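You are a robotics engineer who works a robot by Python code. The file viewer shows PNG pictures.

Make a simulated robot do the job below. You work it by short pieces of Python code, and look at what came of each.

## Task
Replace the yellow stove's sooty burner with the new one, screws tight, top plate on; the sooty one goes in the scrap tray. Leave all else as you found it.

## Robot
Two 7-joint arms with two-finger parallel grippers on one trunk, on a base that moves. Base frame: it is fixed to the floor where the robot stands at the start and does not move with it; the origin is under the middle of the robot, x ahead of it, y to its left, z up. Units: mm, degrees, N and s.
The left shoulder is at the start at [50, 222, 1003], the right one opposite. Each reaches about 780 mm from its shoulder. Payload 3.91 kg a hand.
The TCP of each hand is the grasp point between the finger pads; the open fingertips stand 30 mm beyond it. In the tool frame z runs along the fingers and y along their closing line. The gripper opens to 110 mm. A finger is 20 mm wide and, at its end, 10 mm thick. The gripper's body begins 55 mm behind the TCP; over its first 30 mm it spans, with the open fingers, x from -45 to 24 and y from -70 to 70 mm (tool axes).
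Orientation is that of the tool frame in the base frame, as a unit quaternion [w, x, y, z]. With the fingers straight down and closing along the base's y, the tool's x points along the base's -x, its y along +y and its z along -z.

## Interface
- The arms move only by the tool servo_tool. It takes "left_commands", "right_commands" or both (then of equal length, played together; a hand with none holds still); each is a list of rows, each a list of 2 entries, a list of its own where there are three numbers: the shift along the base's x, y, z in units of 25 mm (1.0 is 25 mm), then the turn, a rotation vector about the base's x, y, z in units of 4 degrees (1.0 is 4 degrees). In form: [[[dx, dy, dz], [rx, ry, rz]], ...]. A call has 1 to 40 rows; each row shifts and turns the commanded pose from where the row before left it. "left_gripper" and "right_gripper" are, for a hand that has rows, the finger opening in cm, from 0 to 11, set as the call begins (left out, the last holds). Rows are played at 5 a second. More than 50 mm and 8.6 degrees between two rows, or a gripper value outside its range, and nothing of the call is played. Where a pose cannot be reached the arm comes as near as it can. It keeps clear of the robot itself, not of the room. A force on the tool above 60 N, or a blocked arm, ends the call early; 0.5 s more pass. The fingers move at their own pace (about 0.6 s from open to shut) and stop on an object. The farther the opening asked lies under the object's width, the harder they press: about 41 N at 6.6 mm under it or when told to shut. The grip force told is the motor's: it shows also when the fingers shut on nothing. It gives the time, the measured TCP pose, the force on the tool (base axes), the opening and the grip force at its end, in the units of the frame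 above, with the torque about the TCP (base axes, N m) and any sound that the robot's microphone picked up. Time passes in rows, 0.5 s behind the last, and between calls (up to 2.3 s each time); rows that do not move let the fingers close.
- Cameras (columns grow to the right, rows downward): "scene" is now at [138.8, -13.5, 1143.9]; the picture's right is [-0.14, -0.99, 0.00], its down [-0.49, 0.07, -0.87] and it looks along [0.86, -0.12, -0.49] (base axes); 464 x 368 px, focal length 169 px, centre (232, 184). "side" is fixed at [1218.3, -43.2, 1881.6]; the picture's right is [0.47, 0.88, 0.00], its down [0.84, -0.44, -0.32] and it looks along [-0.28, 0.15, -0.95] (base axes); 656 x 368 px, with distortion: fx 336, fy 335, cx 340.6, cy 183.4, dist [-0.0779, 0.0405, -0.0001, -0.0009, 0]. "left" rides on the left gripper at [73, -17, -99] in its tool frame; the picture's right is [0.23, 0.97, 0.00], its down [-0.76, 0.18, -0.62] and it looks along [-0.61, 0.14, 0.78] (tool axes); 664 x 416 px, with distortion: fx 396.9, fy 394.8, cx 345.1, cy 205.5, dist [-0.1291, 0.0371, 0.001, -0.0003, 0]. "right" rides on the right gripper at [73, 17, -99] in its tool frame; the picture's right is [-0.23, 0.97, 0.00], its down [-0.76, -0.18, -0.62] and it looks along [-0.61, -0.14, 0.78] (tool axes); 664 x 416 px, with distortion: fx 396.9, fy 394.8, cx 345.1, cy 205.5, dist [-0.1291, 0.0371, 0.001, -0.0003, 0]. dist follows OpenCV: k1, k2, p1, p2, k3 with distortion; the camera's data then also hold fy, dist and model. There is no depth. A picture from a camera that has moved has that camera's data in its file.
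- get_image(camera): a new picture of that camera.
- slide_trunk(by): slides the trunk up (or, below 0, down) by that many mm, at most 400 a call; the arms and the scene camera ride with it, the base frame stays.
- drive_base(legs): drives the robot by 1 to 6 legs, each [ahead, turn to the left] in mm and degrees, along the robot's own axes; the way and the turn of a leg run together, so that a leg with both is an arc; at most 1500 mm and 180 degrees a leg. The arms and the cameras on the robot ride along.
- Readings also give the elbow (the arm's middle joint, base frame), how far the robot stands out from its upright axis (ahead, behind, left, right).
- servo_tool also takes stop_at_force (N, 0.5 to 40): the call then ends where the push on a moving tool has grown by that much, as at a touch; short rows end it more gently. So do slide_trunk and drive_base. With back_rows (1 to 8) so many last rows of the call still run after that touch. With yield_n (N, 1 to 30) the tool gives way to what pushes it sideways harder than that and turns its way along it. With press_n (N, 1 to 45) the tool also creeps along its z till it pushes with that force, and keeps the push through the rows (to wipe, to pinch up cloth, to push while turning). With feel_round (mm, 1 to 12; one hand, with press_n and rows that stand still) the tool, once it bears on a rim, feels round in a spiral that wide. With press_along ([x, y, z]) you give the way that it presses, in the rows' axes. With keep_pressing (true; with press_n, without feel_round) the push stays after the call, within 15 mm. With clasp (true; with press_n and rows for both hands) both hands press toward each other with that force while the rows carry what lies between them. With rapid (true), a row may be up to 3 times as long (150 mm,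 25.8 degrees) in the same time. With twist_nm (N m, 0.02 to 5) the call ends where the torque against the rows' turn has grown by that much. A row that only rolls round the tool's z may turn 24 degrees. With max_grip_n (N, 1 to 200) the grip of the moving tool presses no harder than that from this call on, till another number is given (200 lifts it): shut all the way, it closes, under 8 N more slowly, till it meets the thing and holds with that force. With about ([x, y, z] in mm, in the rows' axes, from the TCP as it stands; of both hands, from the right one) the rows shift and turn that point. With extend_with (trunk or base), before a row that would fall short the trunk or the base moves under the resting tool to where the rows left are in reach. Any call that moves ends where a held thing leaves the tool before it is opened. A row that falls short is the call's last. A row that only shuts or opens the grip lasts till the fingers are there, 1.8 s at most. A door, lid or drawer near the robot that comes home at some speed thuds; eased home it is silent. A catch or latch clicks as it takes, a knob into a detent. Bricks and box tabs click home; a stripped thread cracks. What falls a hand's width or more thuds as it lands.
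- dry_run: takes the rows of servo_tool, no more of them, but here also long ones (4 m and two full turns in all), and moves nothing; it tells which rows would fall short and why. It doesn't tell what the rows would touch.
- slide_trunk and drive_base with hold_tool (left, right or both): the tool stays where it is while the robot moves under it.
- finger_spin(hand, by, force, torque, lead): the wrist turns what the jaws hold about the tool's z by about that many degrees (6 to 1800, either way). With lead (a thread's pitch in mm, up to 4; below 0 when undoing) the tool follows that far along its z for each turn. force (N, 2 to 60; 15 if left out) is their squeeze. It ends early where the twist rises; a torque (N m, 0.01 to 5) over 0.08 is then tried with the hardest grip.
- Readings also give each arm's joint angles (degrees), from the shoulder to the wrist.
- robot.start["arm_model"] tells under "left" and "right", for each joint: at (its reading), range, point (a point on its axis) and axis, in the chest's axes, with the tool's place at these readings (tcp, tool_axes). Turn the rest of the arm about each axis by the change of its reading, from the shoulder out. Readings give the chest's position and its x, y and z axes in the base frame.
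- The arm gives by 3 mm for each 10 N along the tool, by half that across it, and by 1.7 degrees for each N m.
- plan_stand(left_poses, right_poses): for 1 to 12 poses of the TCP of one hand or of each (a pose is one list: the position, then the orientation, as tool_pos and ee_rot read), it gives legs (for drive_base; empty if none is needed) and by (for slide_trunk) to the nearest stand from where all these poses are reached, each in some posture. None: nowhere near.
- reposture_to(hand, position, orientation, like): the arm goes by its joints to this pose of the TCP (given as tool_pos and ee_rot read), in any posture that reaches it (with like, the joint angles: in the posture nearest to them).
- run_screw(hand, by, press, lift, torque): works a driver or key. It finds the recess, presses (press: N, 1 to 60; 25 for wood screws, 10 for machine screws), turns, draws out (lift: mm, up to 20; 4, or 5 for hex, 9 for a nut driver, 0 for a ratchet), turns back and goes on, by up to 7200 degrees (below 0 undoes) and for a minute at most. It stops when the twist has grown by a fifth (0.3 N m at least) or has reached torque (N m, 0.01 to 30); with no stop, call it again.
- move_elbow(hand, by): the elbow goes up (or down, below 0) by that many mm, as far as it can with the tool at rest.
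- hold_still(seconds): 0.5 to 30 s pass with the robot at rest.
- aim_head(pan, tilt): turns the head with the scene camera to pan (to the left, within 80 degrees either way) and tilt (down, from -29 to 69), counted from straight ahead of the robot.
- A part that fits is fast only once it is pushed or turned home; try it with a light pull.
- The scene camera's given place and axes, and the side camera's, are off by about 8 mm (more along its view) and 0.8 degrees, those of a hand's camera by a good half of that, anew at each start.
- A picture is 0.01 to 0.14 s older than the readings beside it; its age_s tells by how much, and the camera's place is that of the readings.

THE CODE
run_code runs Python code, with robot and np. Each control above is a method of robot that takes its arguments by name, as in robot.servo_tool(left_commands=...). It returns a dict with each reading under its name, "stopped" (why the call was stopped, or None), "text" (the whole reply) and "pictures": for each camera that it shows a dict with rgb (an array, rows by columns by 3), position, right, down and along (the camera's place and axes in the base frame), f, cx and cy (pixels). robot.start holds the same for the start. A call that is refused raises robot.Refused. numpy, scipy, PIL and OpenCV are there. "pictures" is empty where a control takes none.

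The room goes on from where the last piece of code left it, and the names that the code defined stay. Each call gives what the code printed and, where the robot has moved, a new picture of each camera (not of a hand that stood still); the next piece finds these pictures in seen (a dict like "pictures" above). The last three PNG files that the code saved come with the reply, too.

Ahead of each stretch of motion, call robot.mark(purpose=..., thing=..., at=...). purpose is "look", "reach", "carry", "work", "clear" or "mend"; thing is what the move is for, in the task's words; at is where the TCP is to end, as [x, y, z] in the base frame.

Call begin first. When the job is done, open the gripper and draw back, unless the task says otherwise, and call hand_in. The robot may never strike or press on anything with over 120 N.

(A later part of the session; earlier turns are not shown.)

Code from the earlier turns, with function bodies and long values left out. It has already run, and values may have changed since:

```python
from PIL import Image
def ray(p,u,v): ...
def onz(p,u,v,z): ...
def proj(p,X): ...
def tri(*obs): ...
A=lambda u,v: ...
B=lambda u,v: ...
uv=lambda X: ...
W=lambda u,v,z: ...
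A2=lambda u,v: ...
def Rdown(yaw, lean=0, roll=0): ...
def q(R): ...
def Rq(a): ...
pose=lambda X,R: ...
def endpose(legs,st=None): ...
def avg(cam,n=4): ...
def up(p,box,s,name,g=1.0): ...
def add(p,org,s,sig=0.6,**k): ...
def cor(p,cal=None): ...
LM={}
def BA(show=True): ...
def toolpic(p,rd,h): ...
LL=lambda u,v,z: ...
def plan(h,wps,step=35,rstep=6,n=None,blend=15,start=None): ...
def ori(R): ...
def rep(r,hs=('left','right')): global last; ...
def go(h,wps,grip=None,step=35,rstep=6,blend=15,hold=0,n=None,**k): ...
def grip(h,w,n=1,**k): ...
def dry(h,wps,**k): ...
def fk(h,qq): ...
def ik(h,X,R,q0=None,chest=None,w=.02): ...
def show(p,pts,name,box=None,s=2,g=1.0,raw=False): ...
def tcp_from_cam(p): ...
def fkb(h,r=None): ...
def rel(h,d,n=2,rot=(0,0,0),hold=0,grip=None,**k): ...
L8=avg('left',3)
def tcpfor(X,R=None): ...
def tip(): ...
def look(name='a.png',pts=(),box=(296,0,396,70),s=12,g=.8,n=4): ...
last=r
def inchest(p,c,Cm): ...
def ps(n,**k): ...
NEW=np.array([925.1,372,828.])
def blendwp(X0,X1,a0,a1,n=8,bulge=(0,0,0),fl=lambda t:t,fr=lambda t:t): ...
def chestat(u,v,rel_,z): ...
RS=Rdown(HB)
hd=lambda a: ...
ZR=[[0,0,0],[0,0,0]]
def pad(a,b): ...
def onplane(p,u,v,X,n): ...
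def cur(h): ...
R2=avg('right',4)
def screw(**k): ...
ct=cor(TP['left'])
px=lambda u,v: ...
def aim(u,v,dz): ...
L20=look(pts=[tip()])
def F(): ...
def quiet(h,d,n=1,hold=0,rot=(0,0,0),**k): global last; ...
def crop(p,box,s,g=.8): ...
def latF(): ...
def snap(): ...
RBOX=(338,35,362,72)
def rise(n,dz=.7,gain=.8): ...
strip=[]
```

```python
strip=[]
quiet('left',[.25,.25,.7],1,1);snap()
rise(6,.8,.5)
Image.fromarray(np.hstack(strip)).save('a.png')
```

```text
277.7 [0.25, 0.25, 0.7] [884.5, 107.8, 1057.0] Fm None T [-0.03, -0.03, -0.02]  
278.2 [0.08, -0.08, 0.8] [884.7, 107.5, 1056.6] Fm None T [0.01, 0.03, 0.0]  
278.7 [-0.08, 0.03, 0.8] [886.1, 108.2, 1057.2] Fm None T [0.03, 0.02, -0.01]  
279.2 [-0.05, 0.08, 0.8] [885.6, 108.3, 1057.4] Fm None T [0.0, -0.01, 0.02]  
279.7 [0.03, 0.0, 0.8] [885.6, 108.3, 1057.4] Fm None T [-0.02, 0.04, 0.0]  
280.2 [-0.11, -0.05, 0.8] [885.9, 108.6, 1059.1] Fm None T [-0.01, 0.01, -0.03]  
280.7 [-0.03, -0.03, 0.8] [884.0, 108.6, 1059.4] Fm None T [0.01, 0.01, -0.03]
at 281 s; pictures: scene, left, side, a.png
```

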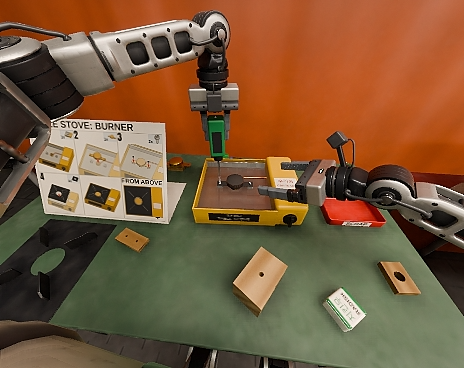

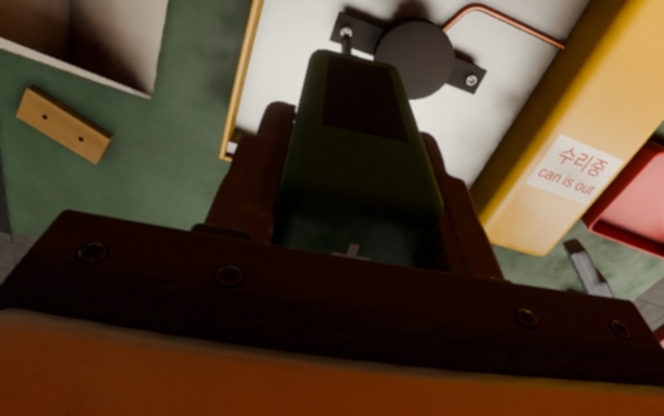

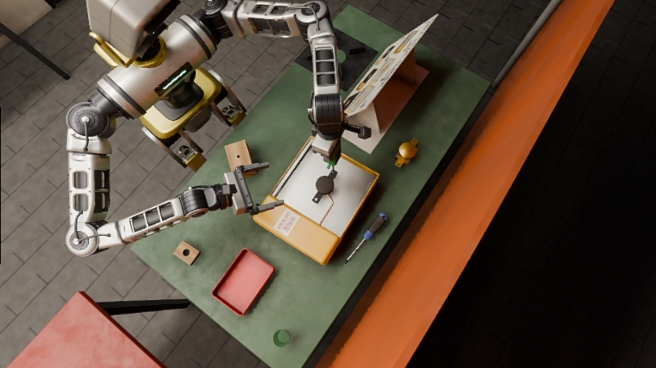

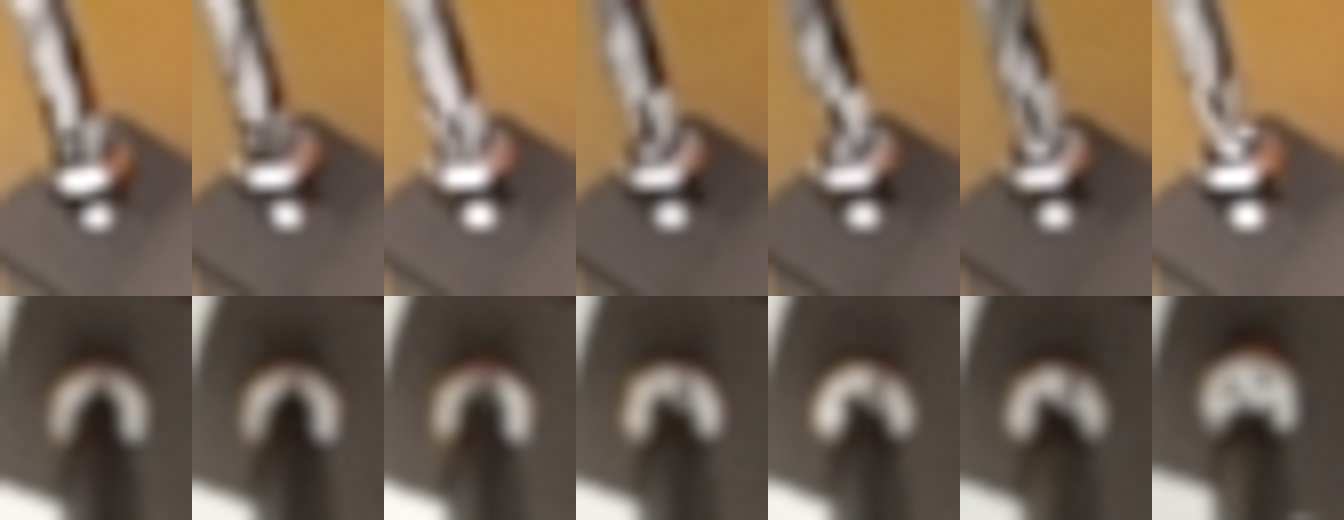

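```python
L25=avg('left',4)
up(L25,(440,50,500,110),12,'c.png',.8)
TIP=np.array([-.5,.2,190.])
s2a=onz(cor(L25),471,81,863.5);s2b=onz(cor(R2),260+935/5-.5,594/5-.5,863.5);s1b=onz(cor(R2),260+454/5-.5,284/5-.5,863.5)
print(s2a,s2b,s1b,np.linalg.norm(s2b-s1b),np.degrees(np.arctan2(*(s1b-s2b)[1::-1])))
S1T=np.array([887.3,107.9,861.4]);S2T=S1T+(s2b-s1b);print(S2T)
robot.mark(purpose="work",thing="right burner screw",at=list(map(float,tcpfor(S2T))))
X,R=cur('left')
go('left',[(X+[0,0,32],Rdown(195)),(tcpfor(S2T+[0,0,38]),Rdown(100)),(tcpfor(S2T+[0,0,9]),RS)],step=15,rstep=7.5,blend=8)
print(tip())
L26=look(pts=[tip()])
R11=avg('right',4);show(R11,[tip()],'b.png',(400,60,500,150),10,.8)
```

```text
[937.1  15.1 863.5] [939.7  19.  863.5] [887.5 108.5 863.5] 103.6141850448227 120.24873533534594
[939.5  18.4 861.4]
t 285.2 stopped None chest [436.9, -222.7, 1135.3] {"left joints allow a turn about the tool's z of": [100.0, -240.0]}
  left [941.8, 16.4, 1060.4] yaw 85.1 z-axis(deg) 0.1 -0.3 F [-0.2, 1.4, -3.7] T [0.02, -0.02, 0.04] w 42.1 41.3 q [101.3, 5.9, -86.3, 49.9, -84.2, 100.6, -70.5] elb [678.0, 115.9, 1199.7]
[942.6  16.5 870.1]
at 285 s; pictures: scene, left, side, c.png, a.png, b.png
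```

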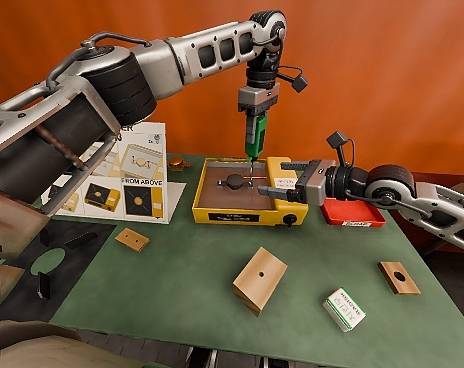

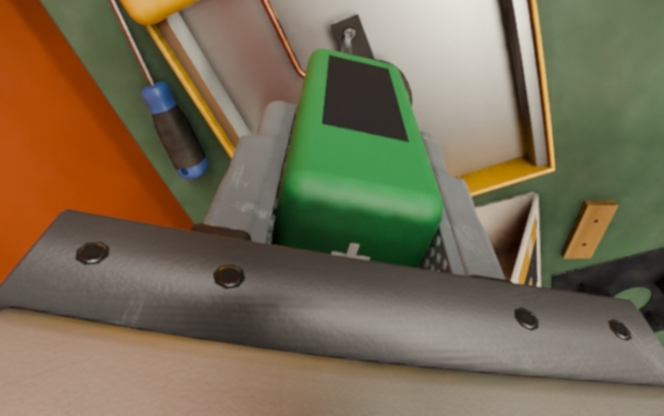

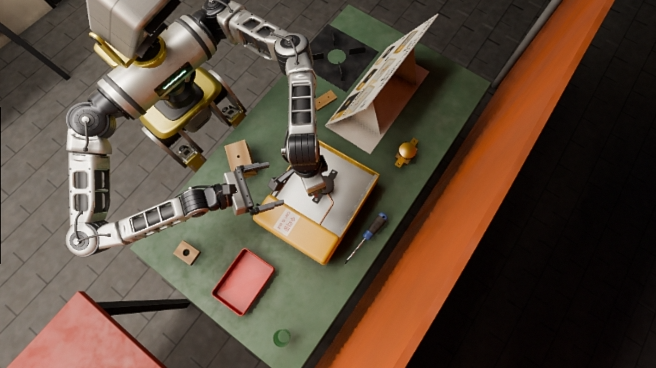

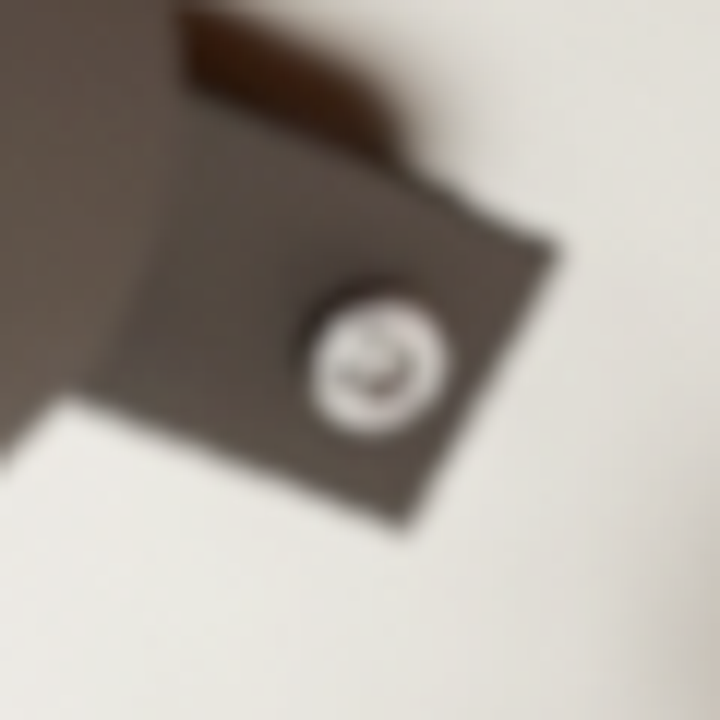

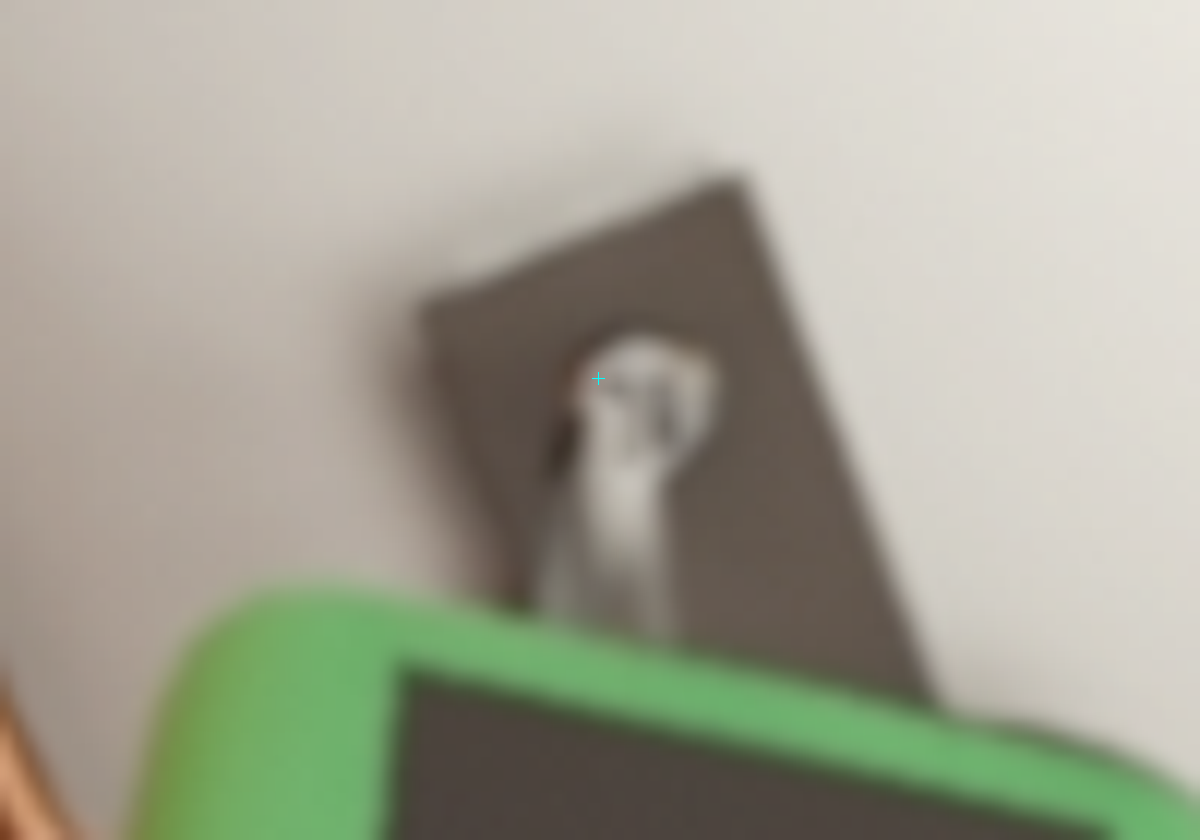

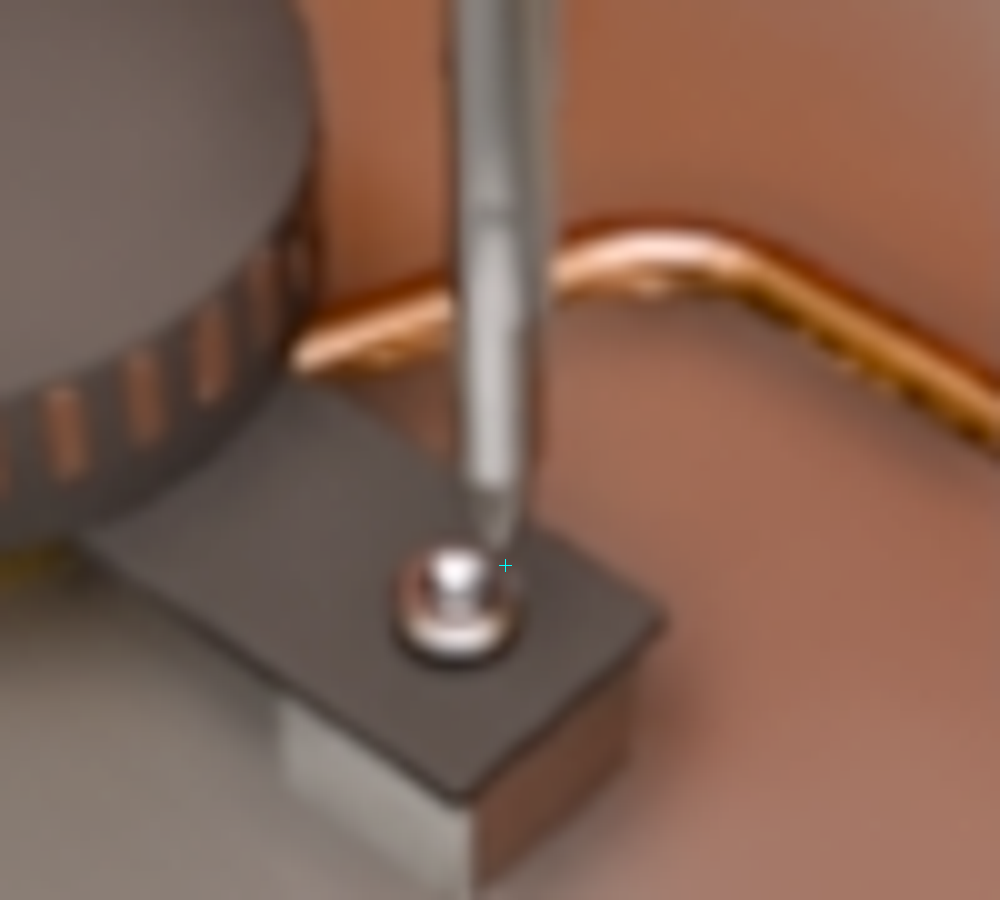

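```python
HEAD=onz(ct,*px(604,413),188)
d=aim(642,405,8.7);print(d)
quiet('left',[d[0],d[1],-1],2)
print(tip())
L27=look(pts=[tip()])
R12=avg('right',4);show(R12,[tip()],'b.png',(400,60,500,150),10,.8)
```

```text
[-2.6  1.3 -8.7]
285.9 [-2.6, 1.34, -1.0] [938.3, 18.0, 1060.7] Fm None T [0.02, 0.01, 0.0]  
[939.3  17.5 870. ]
at 286 s; pictures: scene, side, a.png, b.png
```

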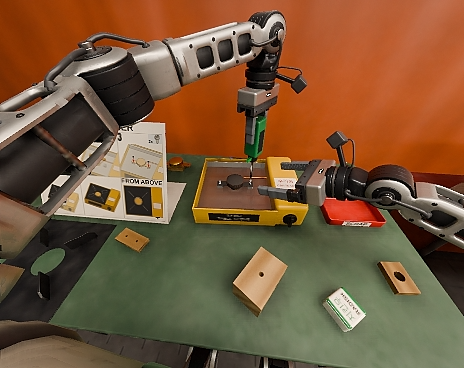

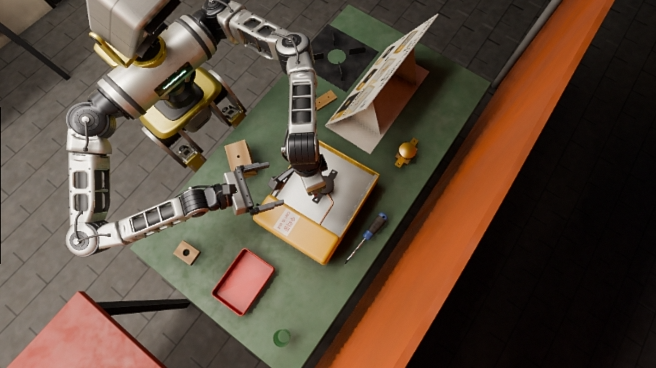

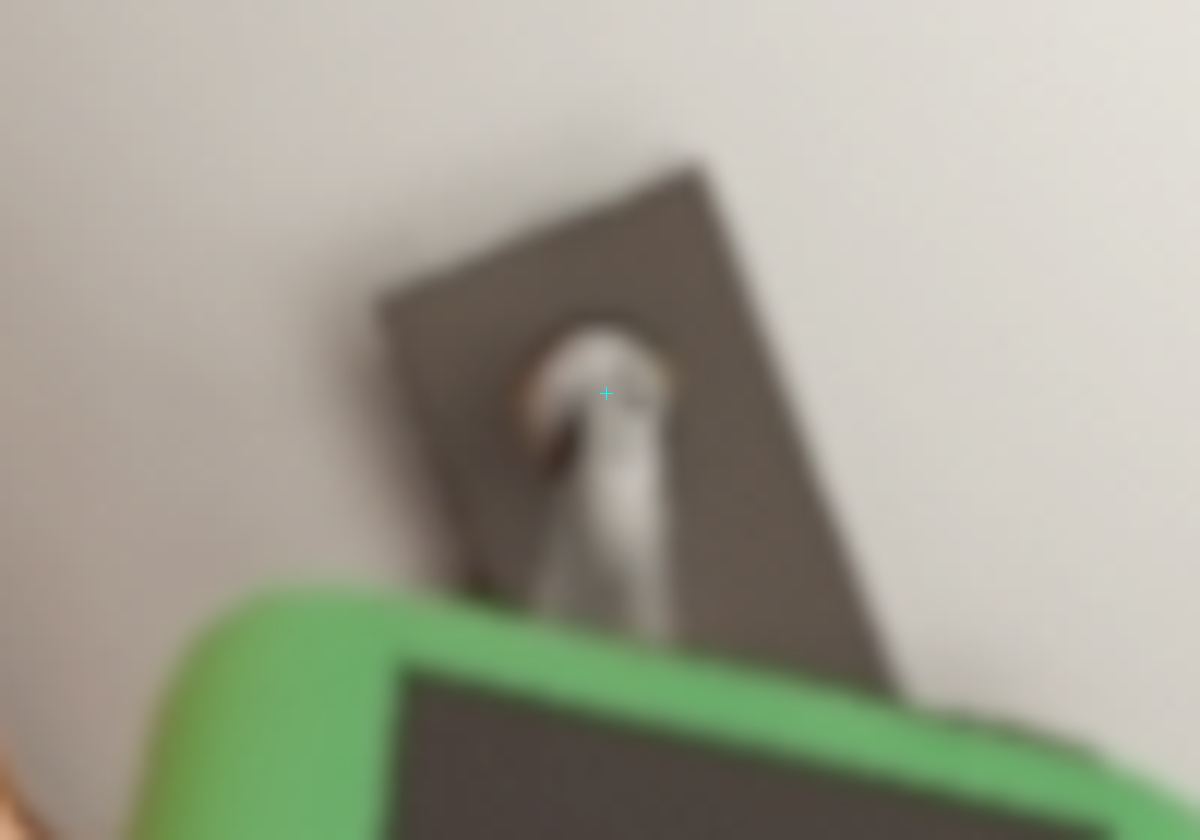

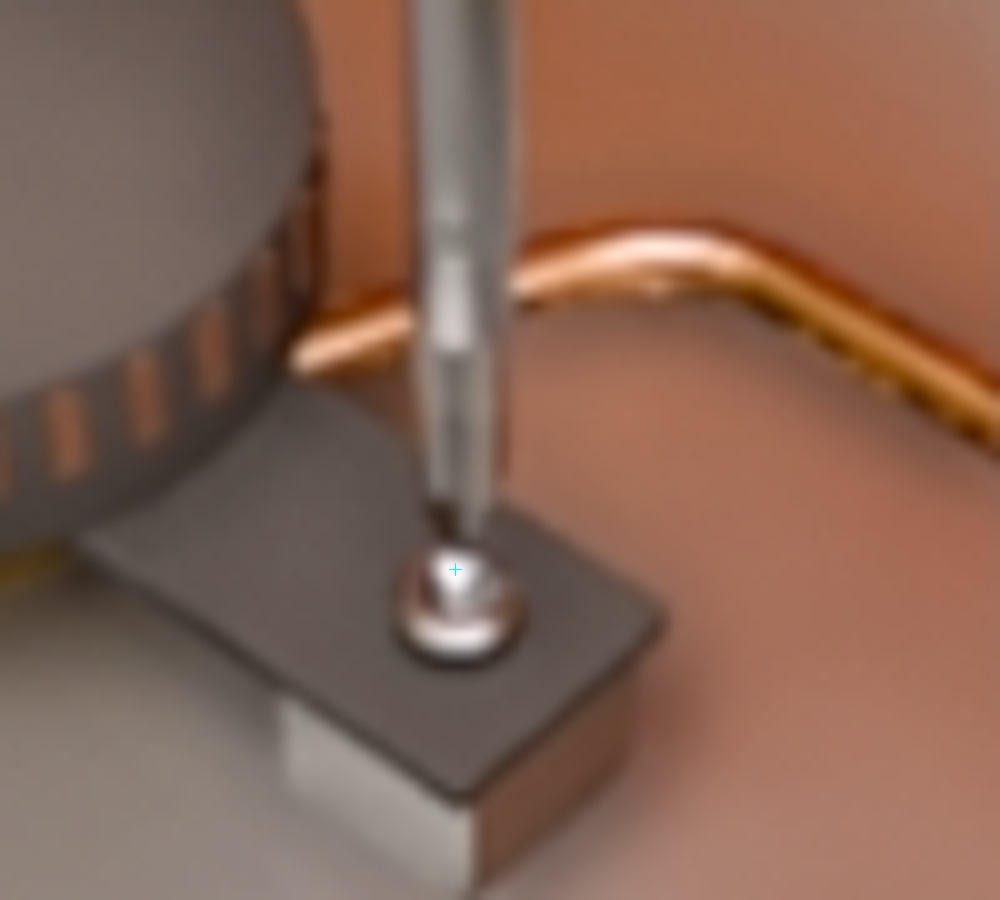

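```python
fr=[crop(R12,(430,70,462,135),10)]
for i in range(2):
    last=robot.hold_still(seconds=.5);print(last['text'].split('head pan')[1],last['left_torque'])
    fr.append(crop(avg('right',2),(430,70,462,135),10))
Image.fromarray(np.hstack(fr)).save('a.png')
```

```text
, tilt: [12.0, 41.9] [0.01, 0.0, 0.0]
, tilt: [12.0, 41.9] [-0.04, -0.01, -0.02]
at 287 s; pictures: scene, side, a.png
```

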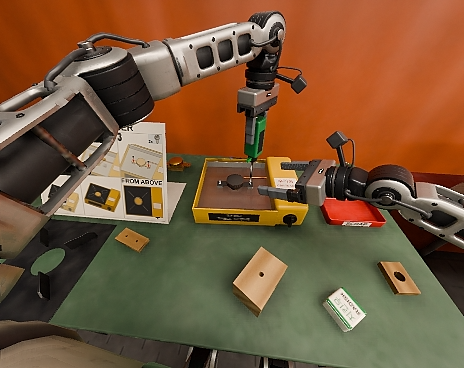

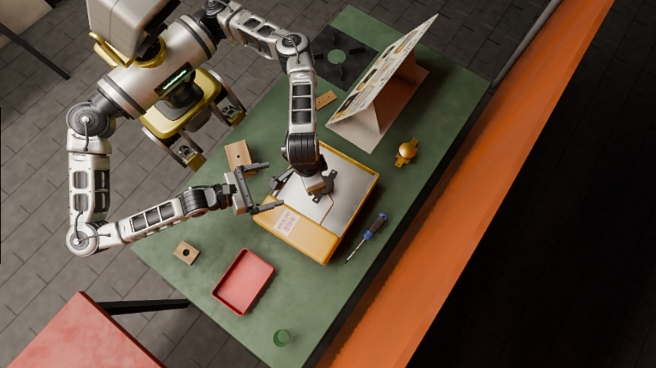

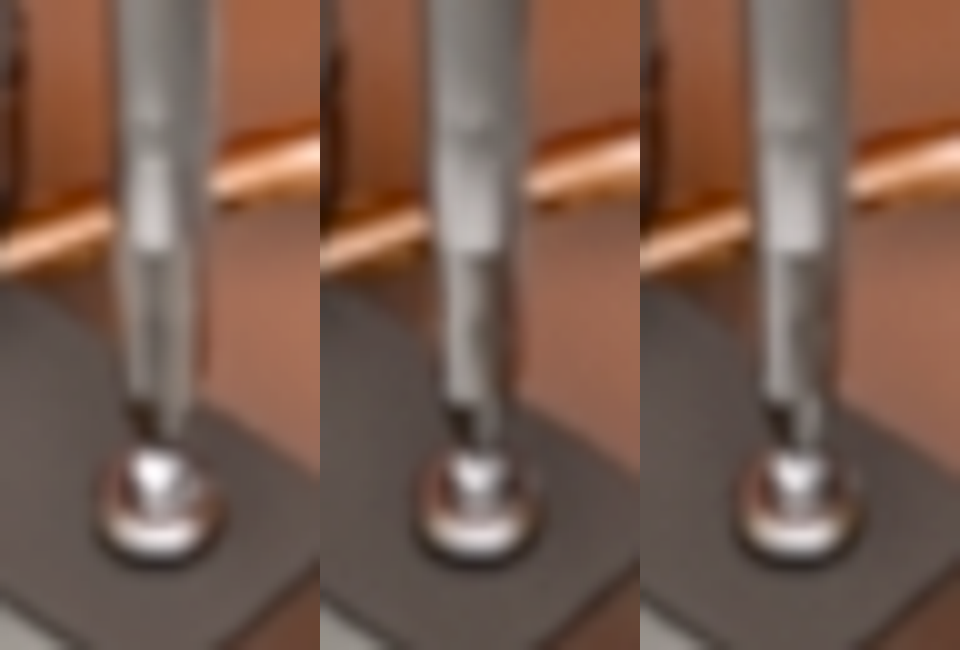

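```python
screw(by=-3600,press=15,lift=4)
L28=look(pts=[tip()])
R13=avg('right',4);show(R13,[tip()],'b.png',(320,20,500,160),7,.8)
```

```text
t 369.3 stopped it comes no further out chest [436.9, -222.8, 1135.3] {'turned': 0.0}
  left [938.3, 20.6, 1056.7] yaw 85.1 z-axis(deg) 0.6 -1.0 F [0.3, -0.7, -3.0] T [-0.02, -0.01, -0.01] w 42.1 41.0 q [100.5, 7.9, -85.8, 52.9, -84.4, 99.9, -69.6] elb [674.3, 126.3, 1192.3]
, tilt: [12.0, 41.9]
turned: 0.0
stopped: it comes no further out
tip [939.6  17.2 866.2]
at 369 s; pictures: scene, left, side, a.png, b.png
```

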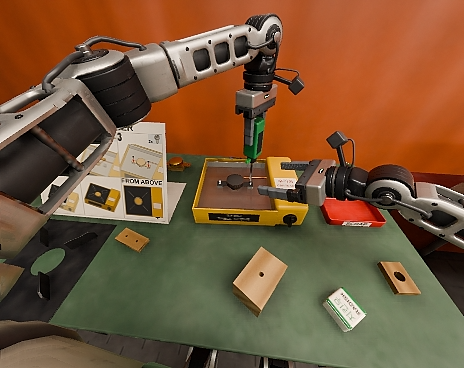

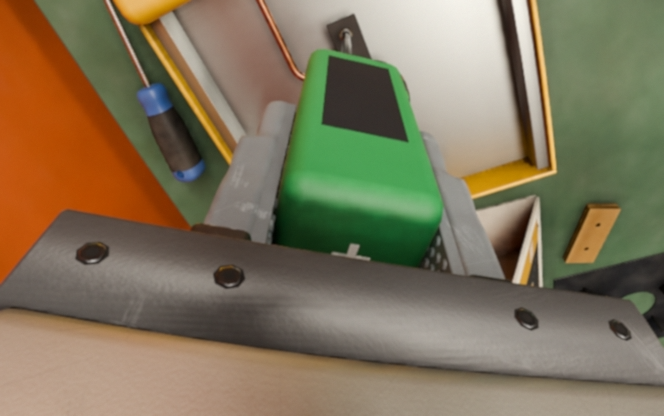

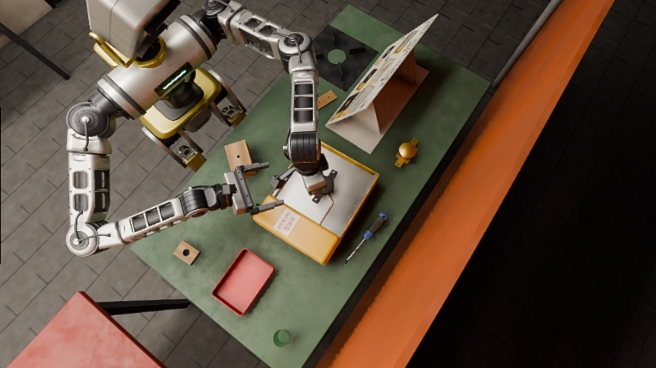

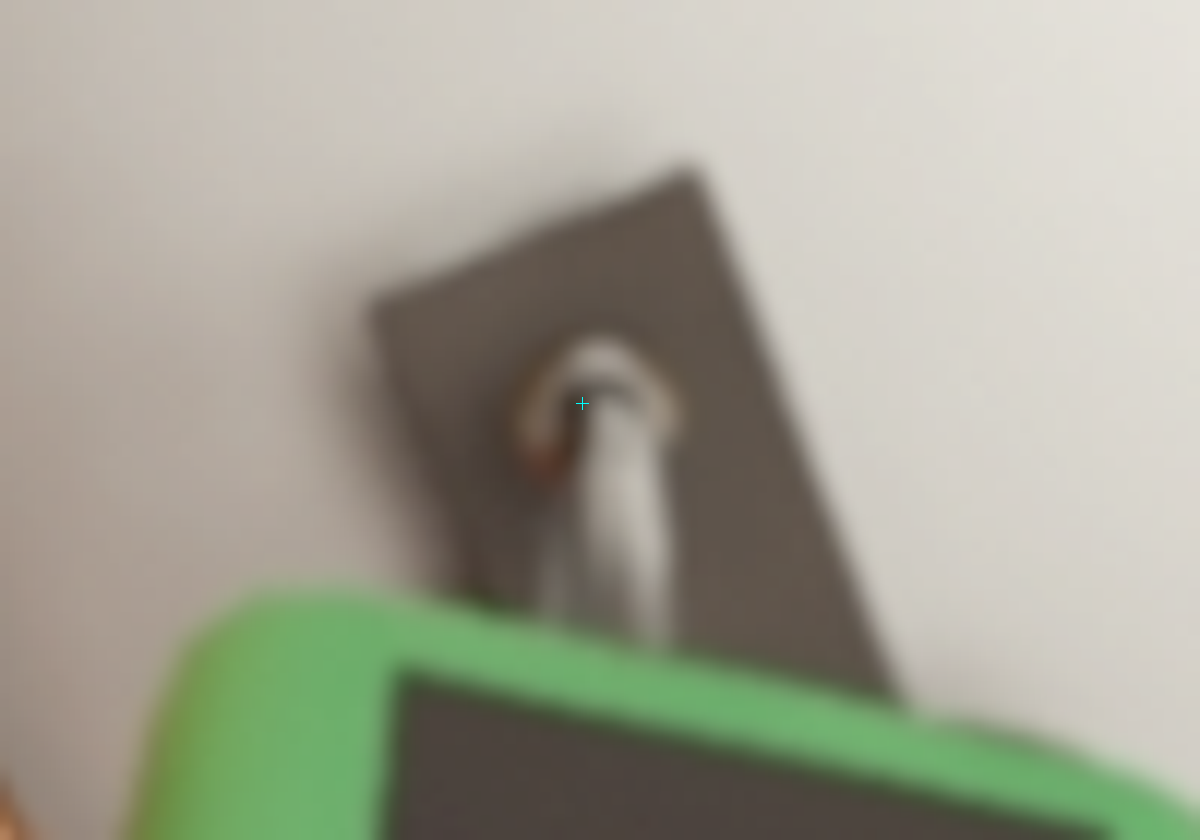

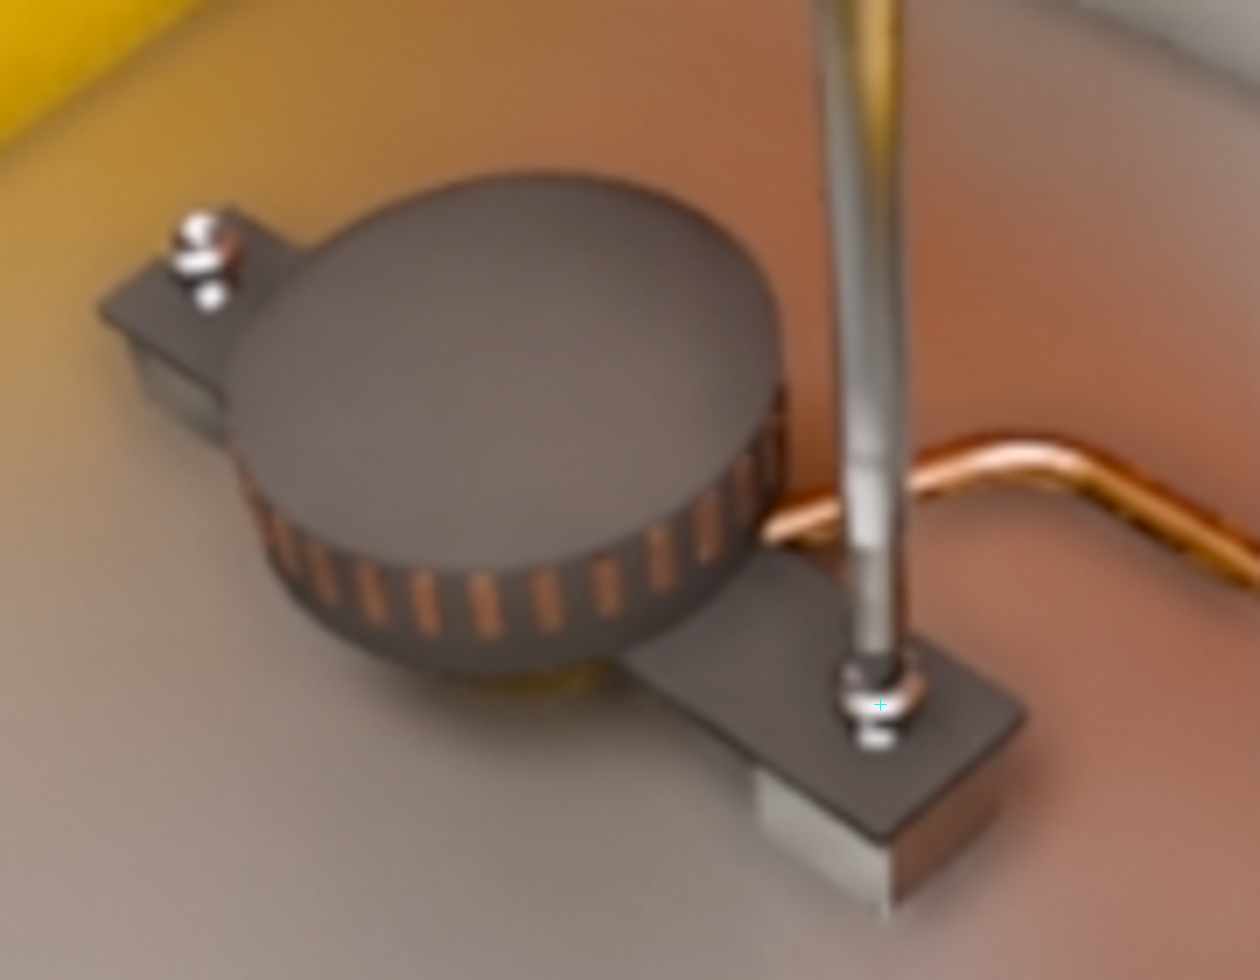

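```python
strip=[];RBOX=(434,98,458,135)
snap()
quiet('left',[0,0,3],6);snap()
quiet('left',[0,0,3],6);snap()
quiet('left',[0,0,6],6);snap()
Image.fromarray(np.hstack(strip)).save('a.png')
```

```text
370.7 [0, 0, 3] [936.8, 20.9, 1059.5] Fm None T [-0.01, 0.0, -0.01]  
372.1 [0, 0, 3] [937.3, 19.9, 1062.2] Fm None T [0.0, 0.0, -0.01]  
373.6 [0, 0, 6] [937.9, 21.0, 1067.8] Fm None T [0.0, -0.02, -0.03]
at 374 s; pictures: scene, left, side, a.png
```

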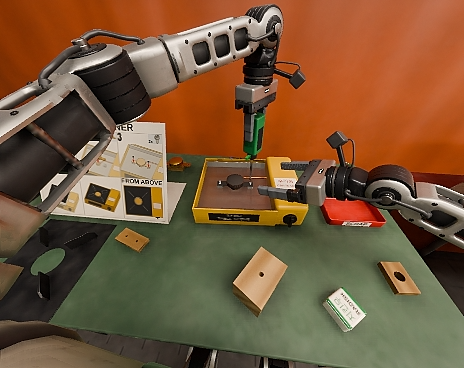

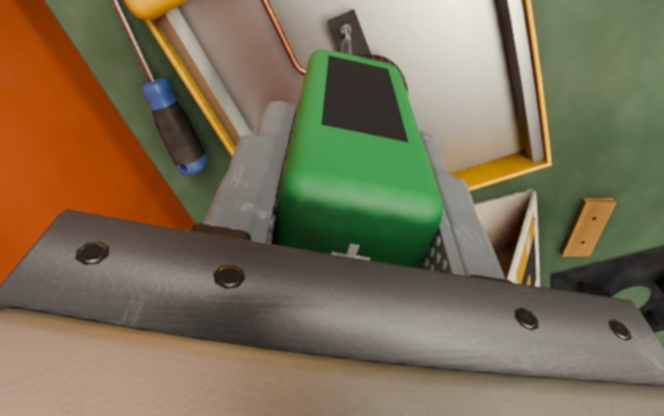

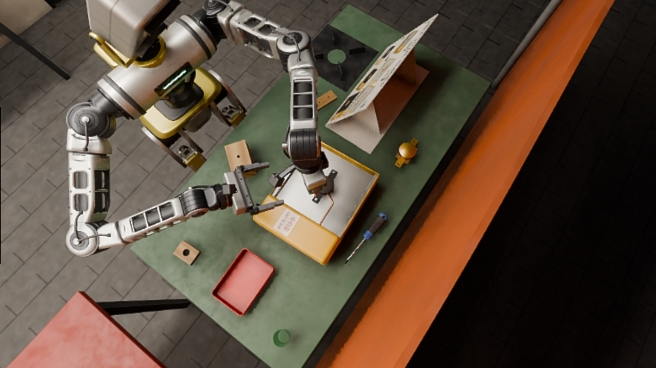

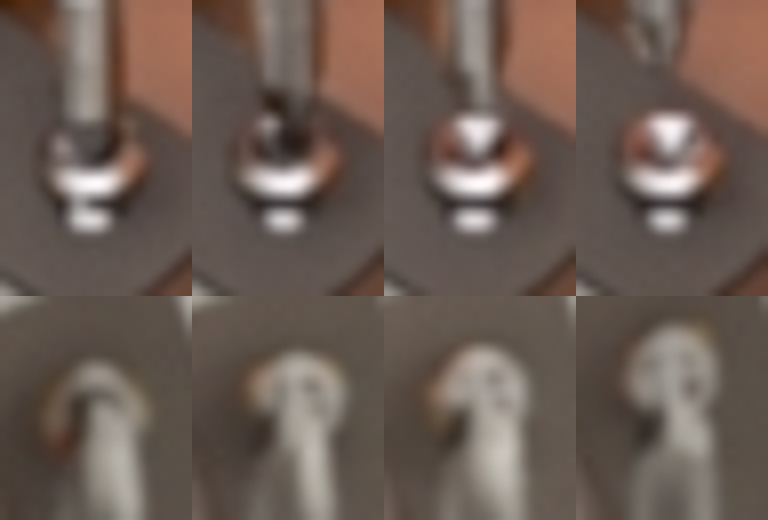

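```python
S5={c:avg(c,3) for c in ('scene','side','right')}
up(S5['side'],(120,50,270,190),8,'a.png',.6)
up(L20,(480,180,664,320),7,'b.png',.6)
c=cor(L8)
HBc=[onz(c,u/2-.5,v/2-.5,812) for u,v in((111,327),(170,289),(254,383),(199,412))];print(HBc,LM['hb'])
print([(round(np.linalg.norm(HBc[i]-HBc[i-1])),round(np.degrees(np.arctan2(*(HBc[i]-HBc[i-1])[1::-1])))) for i in range(4)])
```

```text
[array([ 869.6, -458.4,  812. ]), array([ 842.1, -413.9,  812. ]), array([ 904.5, -380.6,  812. ]), array([ 929.7, -422.3,  812. ])] [ 888.3 -421.4  810.9]
[(70, -149), (52, 122), (71, 28), (49, -59)]
at 374 s; pictures: a.png, b.png
```

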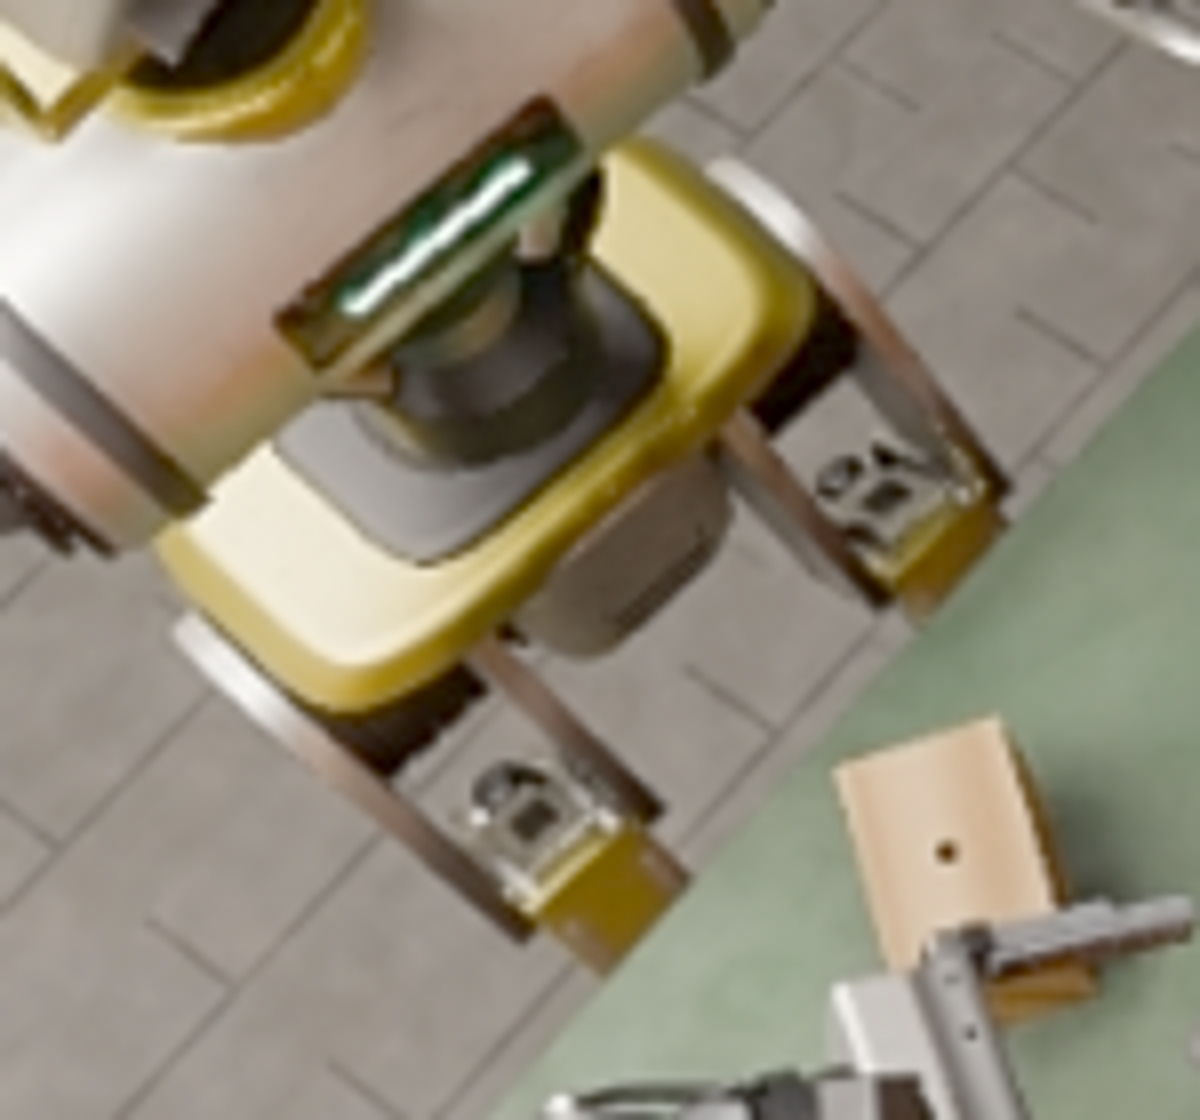

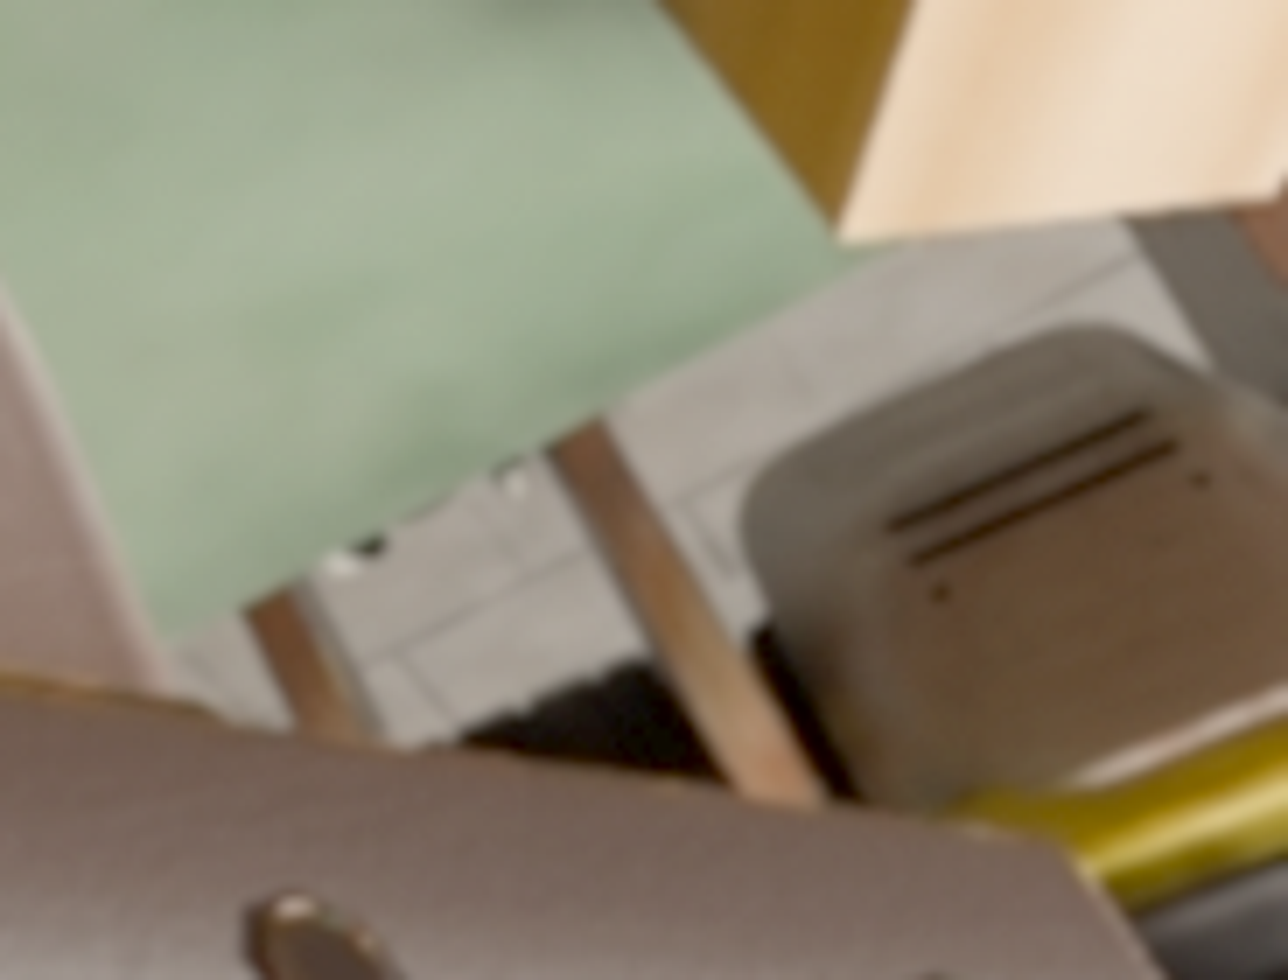

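```python
cs=cor(S5['side']);cl=cor(L20)
ch=np.array(last['chest position']);Cm=np.array(last['chest axes'])
def lineplane(p,a,b):
    o,d1=ray(p,*a);_,d2=ray(p,*b);n=np.cross(d1,d2);return o,n/np.linalg.norm(n)
sp=lambda u,v:(120+u/8-.5,50+v/8-.5)
for a,b,pts in (((830,270),(1000,490),((272,600),(335,735))),((730,425),(880,600),((578,435),(775,795)))):
    o,n=lineplane(cs,sp(*a),sp(*b))
    for u,v in pts:
        X=onplane(cl,480+u/7-.5,180+v/7-.5,o,n);print(Cm@(X-ch)+[0,0,ch[2]],uv(X))
print('edge',[uv(onz(cl,480+u/7-.5,180+v/7-.5,799)) for u,v in((180,640),(880,255))],[uv(onz(cs,*sp(u,v),799)) for u,v in((607,975),(1005,525))])
for y in(150,165,180):
    print(y,[Cm@(onplane(cs,*sp(u,v),ch+Cm[1]*s*y,Cm[1])-ch)+[0,0,ch[2]] for u,v,s in((1010,490,1),(830,255,1),(520,940,-1),(300,765,-1))])
```

```text
[ 19.4 161.6 713.2] [ 325.3 -238.4  713.1]
[ -3.9 163.3 740.4] [ 302.3 -234.1  740.4]
[ 15.9  79.1 704.2] [ 312.6 -320.   704.2]
[-34.7  79.9 783.6] [ 262.5 -313.6  783.7]
edge [array([ 435.5, -240.5,  799. ]), array([ 434. , -390.4,  799. ])] [array([ 433.9, -557.1,  799. ]), array([ 435.4, -290. ,  799. ])]
150 [array([ 86.1, 150. , 740. ]), array([ 18.6, 150. , 869.5]), array([ 222.8, -150. ,  961.3]), array([ 231.5, -150. , 1131. ])]
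165 [array([ 44.6, 165. , 673.3]), array([-26.9, 165. , 810.4]), array([  26.3, -165. ,  646.7]), array([  38. , -165. ,  874.6])]
180 [array([  3.1, 180. , 606.7]), array([-72.4, 180. , 751.4]), array([-170.3, -180. ,  332. ]), array([-155.5, -180. ,  618.1])]
at 374 s; pictures: none, as the robot has not moved
```

```python
Xl,Rl=cur('left')
lr=plan('left',[(Xl+[0,0,35],RS),(np.array([648,40,1110.]),RS)],blend=10)
rr=[ZR]*5+plan('right',[(np.array([908,45,990.]),Rdown(105,36,180))],step=22,rstep=5)
lr,rr=pad(lr,rr)
print(robot.dry_run(left_commands=lr,right_commands=rr)['text'])
st2=chestat(243,-390,51.4,1134)
RO=Rdown(120.3,0,180);OLD=np.array([913.4,62.9,893.])
qq=ik('right',[908,45,990.],Rdown(105,36,180))[0];print(qq)
for X,R in (([908,45,990.],Rdown(105,36,180)),(OLD,RO),([888,-421,850],Rdown(120,0,180)),([888,-421,850],Rdown(30,0,180)),(NEW-Rdown(82,45,180).apply([0,0,18]),Rdown(82,45,180))):
    qq,e,pts=ik('right',X,R,qq,st2);print(qq,round(e,1),uv(pts[3]),uv(pts[5]))
```

```text
every row is in reach
[ 80.5   8.2 -71.7  65.9 -87.6  70.1 -31.3]
[ 82.1 105.2 -81.9 112.5 -74.4  55.9 -23.4] 0.0 [ 640.1 -717.4 1144.8] [ 806.3 -481.3 1143.7]
[ 81.1  80.2 -89.3  96.8 -92.5  82.1 -25.1] 0.0 [ 717.9 -615.9 1123.3] [ 842.4 -358.6 1083. ]
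[  10.   130.  -120.5  117.1 -134.1  -19.   -15.5] 0.0 [ 609.1 -670.7 1307.7] [ 600.1 -778.2 1040. ]
[  -5.3  125.  -115.2  117.1 -113.9  -28.1   59.3] 0.0 [ 650.1 -643.3 1290.2] [ 600.1 -778.2 1040. ]
[ -66.   147.    10.2   72.2 -106.7   -3.2   69.8] 74.8 [ 720.6 -402.9 1218.4] [ 867.8 -248.  1024.3]
at 374 s; pictures: scene, side
```

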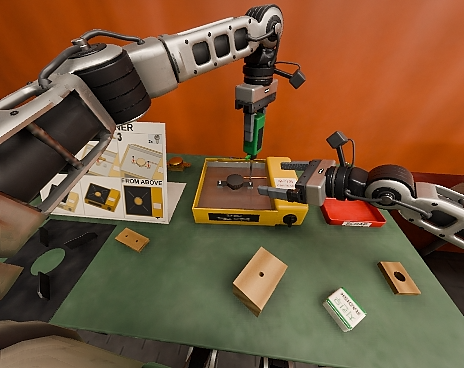

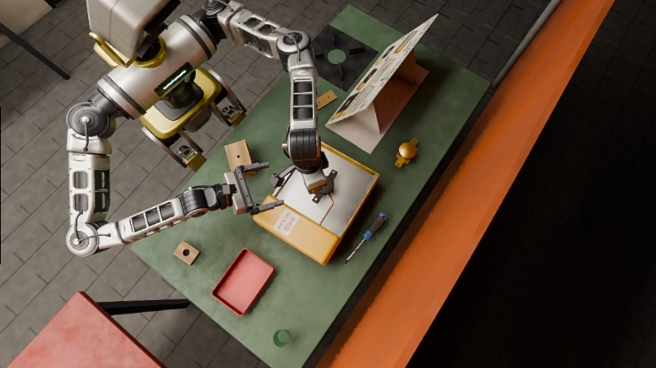

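```python
robot.mark(purpose="reach",thing="sooty burner",at=list(map(float,OLD)))
rep(robot.servo_tool(left_commands=lr,right_commands=rr,right_gripper=8.5))
r=robot.drive_base(legs=[[0,26]],hold_tool='right');rep(r);print(r['robot x, y, heading'])
```

```text
t 377.2 stopped None chest [436.8, -222.9, 1135.4] {"left joints allow a turn about the tool's z of": [140.0, -230.0], "right joints allow a turn about the tool's z of": [200.0, -140.0]}
  left [648.7, 38.6, 1114.2] yaw 85.1 z-axis(deg) -0.1 0.2 F [-0.7, -0.3, -3.4] T [0.01, 0.0, -0.02] w 42.1 41.7 q [117.8, 51.4, -81.8, 127.0, -57.5, 102.5, -35.0] elb [492.5, 273.7, 1232.0]
  right [907.8, 45.5, 990.0] yaw -74.9 z-axis(deg) -8.6 34.7 F [0.3, -0.3, -0.1] T [-0.03, 0.02, 0.0] w 85.0 0.1 q [82.5, 8.7, -75.3, 66.1, -84.6, 67.8, -31.3] elb [846.1, -336.1, 1101.0]
t 384.1 stopped stopped in leg 1: the robot was blocked (the scanner: something stands in the base's way); the commanded pose is now the measured one chest [436.7, -222.8, 1135.4] {'stops so far': 1, 'stopped in leg 1': "the robot was blocked (the scanner: something stands in the base's way); the commanded pose is now the measured one"}
  left [519.8, 105.2, 1114.6] yaw -250.0 z-axis(deg) 0.0 -0.0 F [0.1, 0.0, -4.2] T [-0.01, -0.01, 0.01] w 42.1 40.7 q [117.2, 51.7, -81.1, 126.9, -57.7, 102.8, -34.9] elb [281.4, 253.2, 1228.6]
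  right [906.8, 50.8, 990.0] yaw -74.0 z-axis(deg) -9.1 34.5 F [0.7, -0.6, 0.1] T [0.02, 0.01, -0.04] w 85.0 0.0 q [78.0, 48.0, -72.0, 96.7, -88.1, 64.8, -15.4] elb [926.3, -340.1, 1096.2]
[438.7, -218.4, 45.4]
at 384 s; pictures: scene, right, left, side
```

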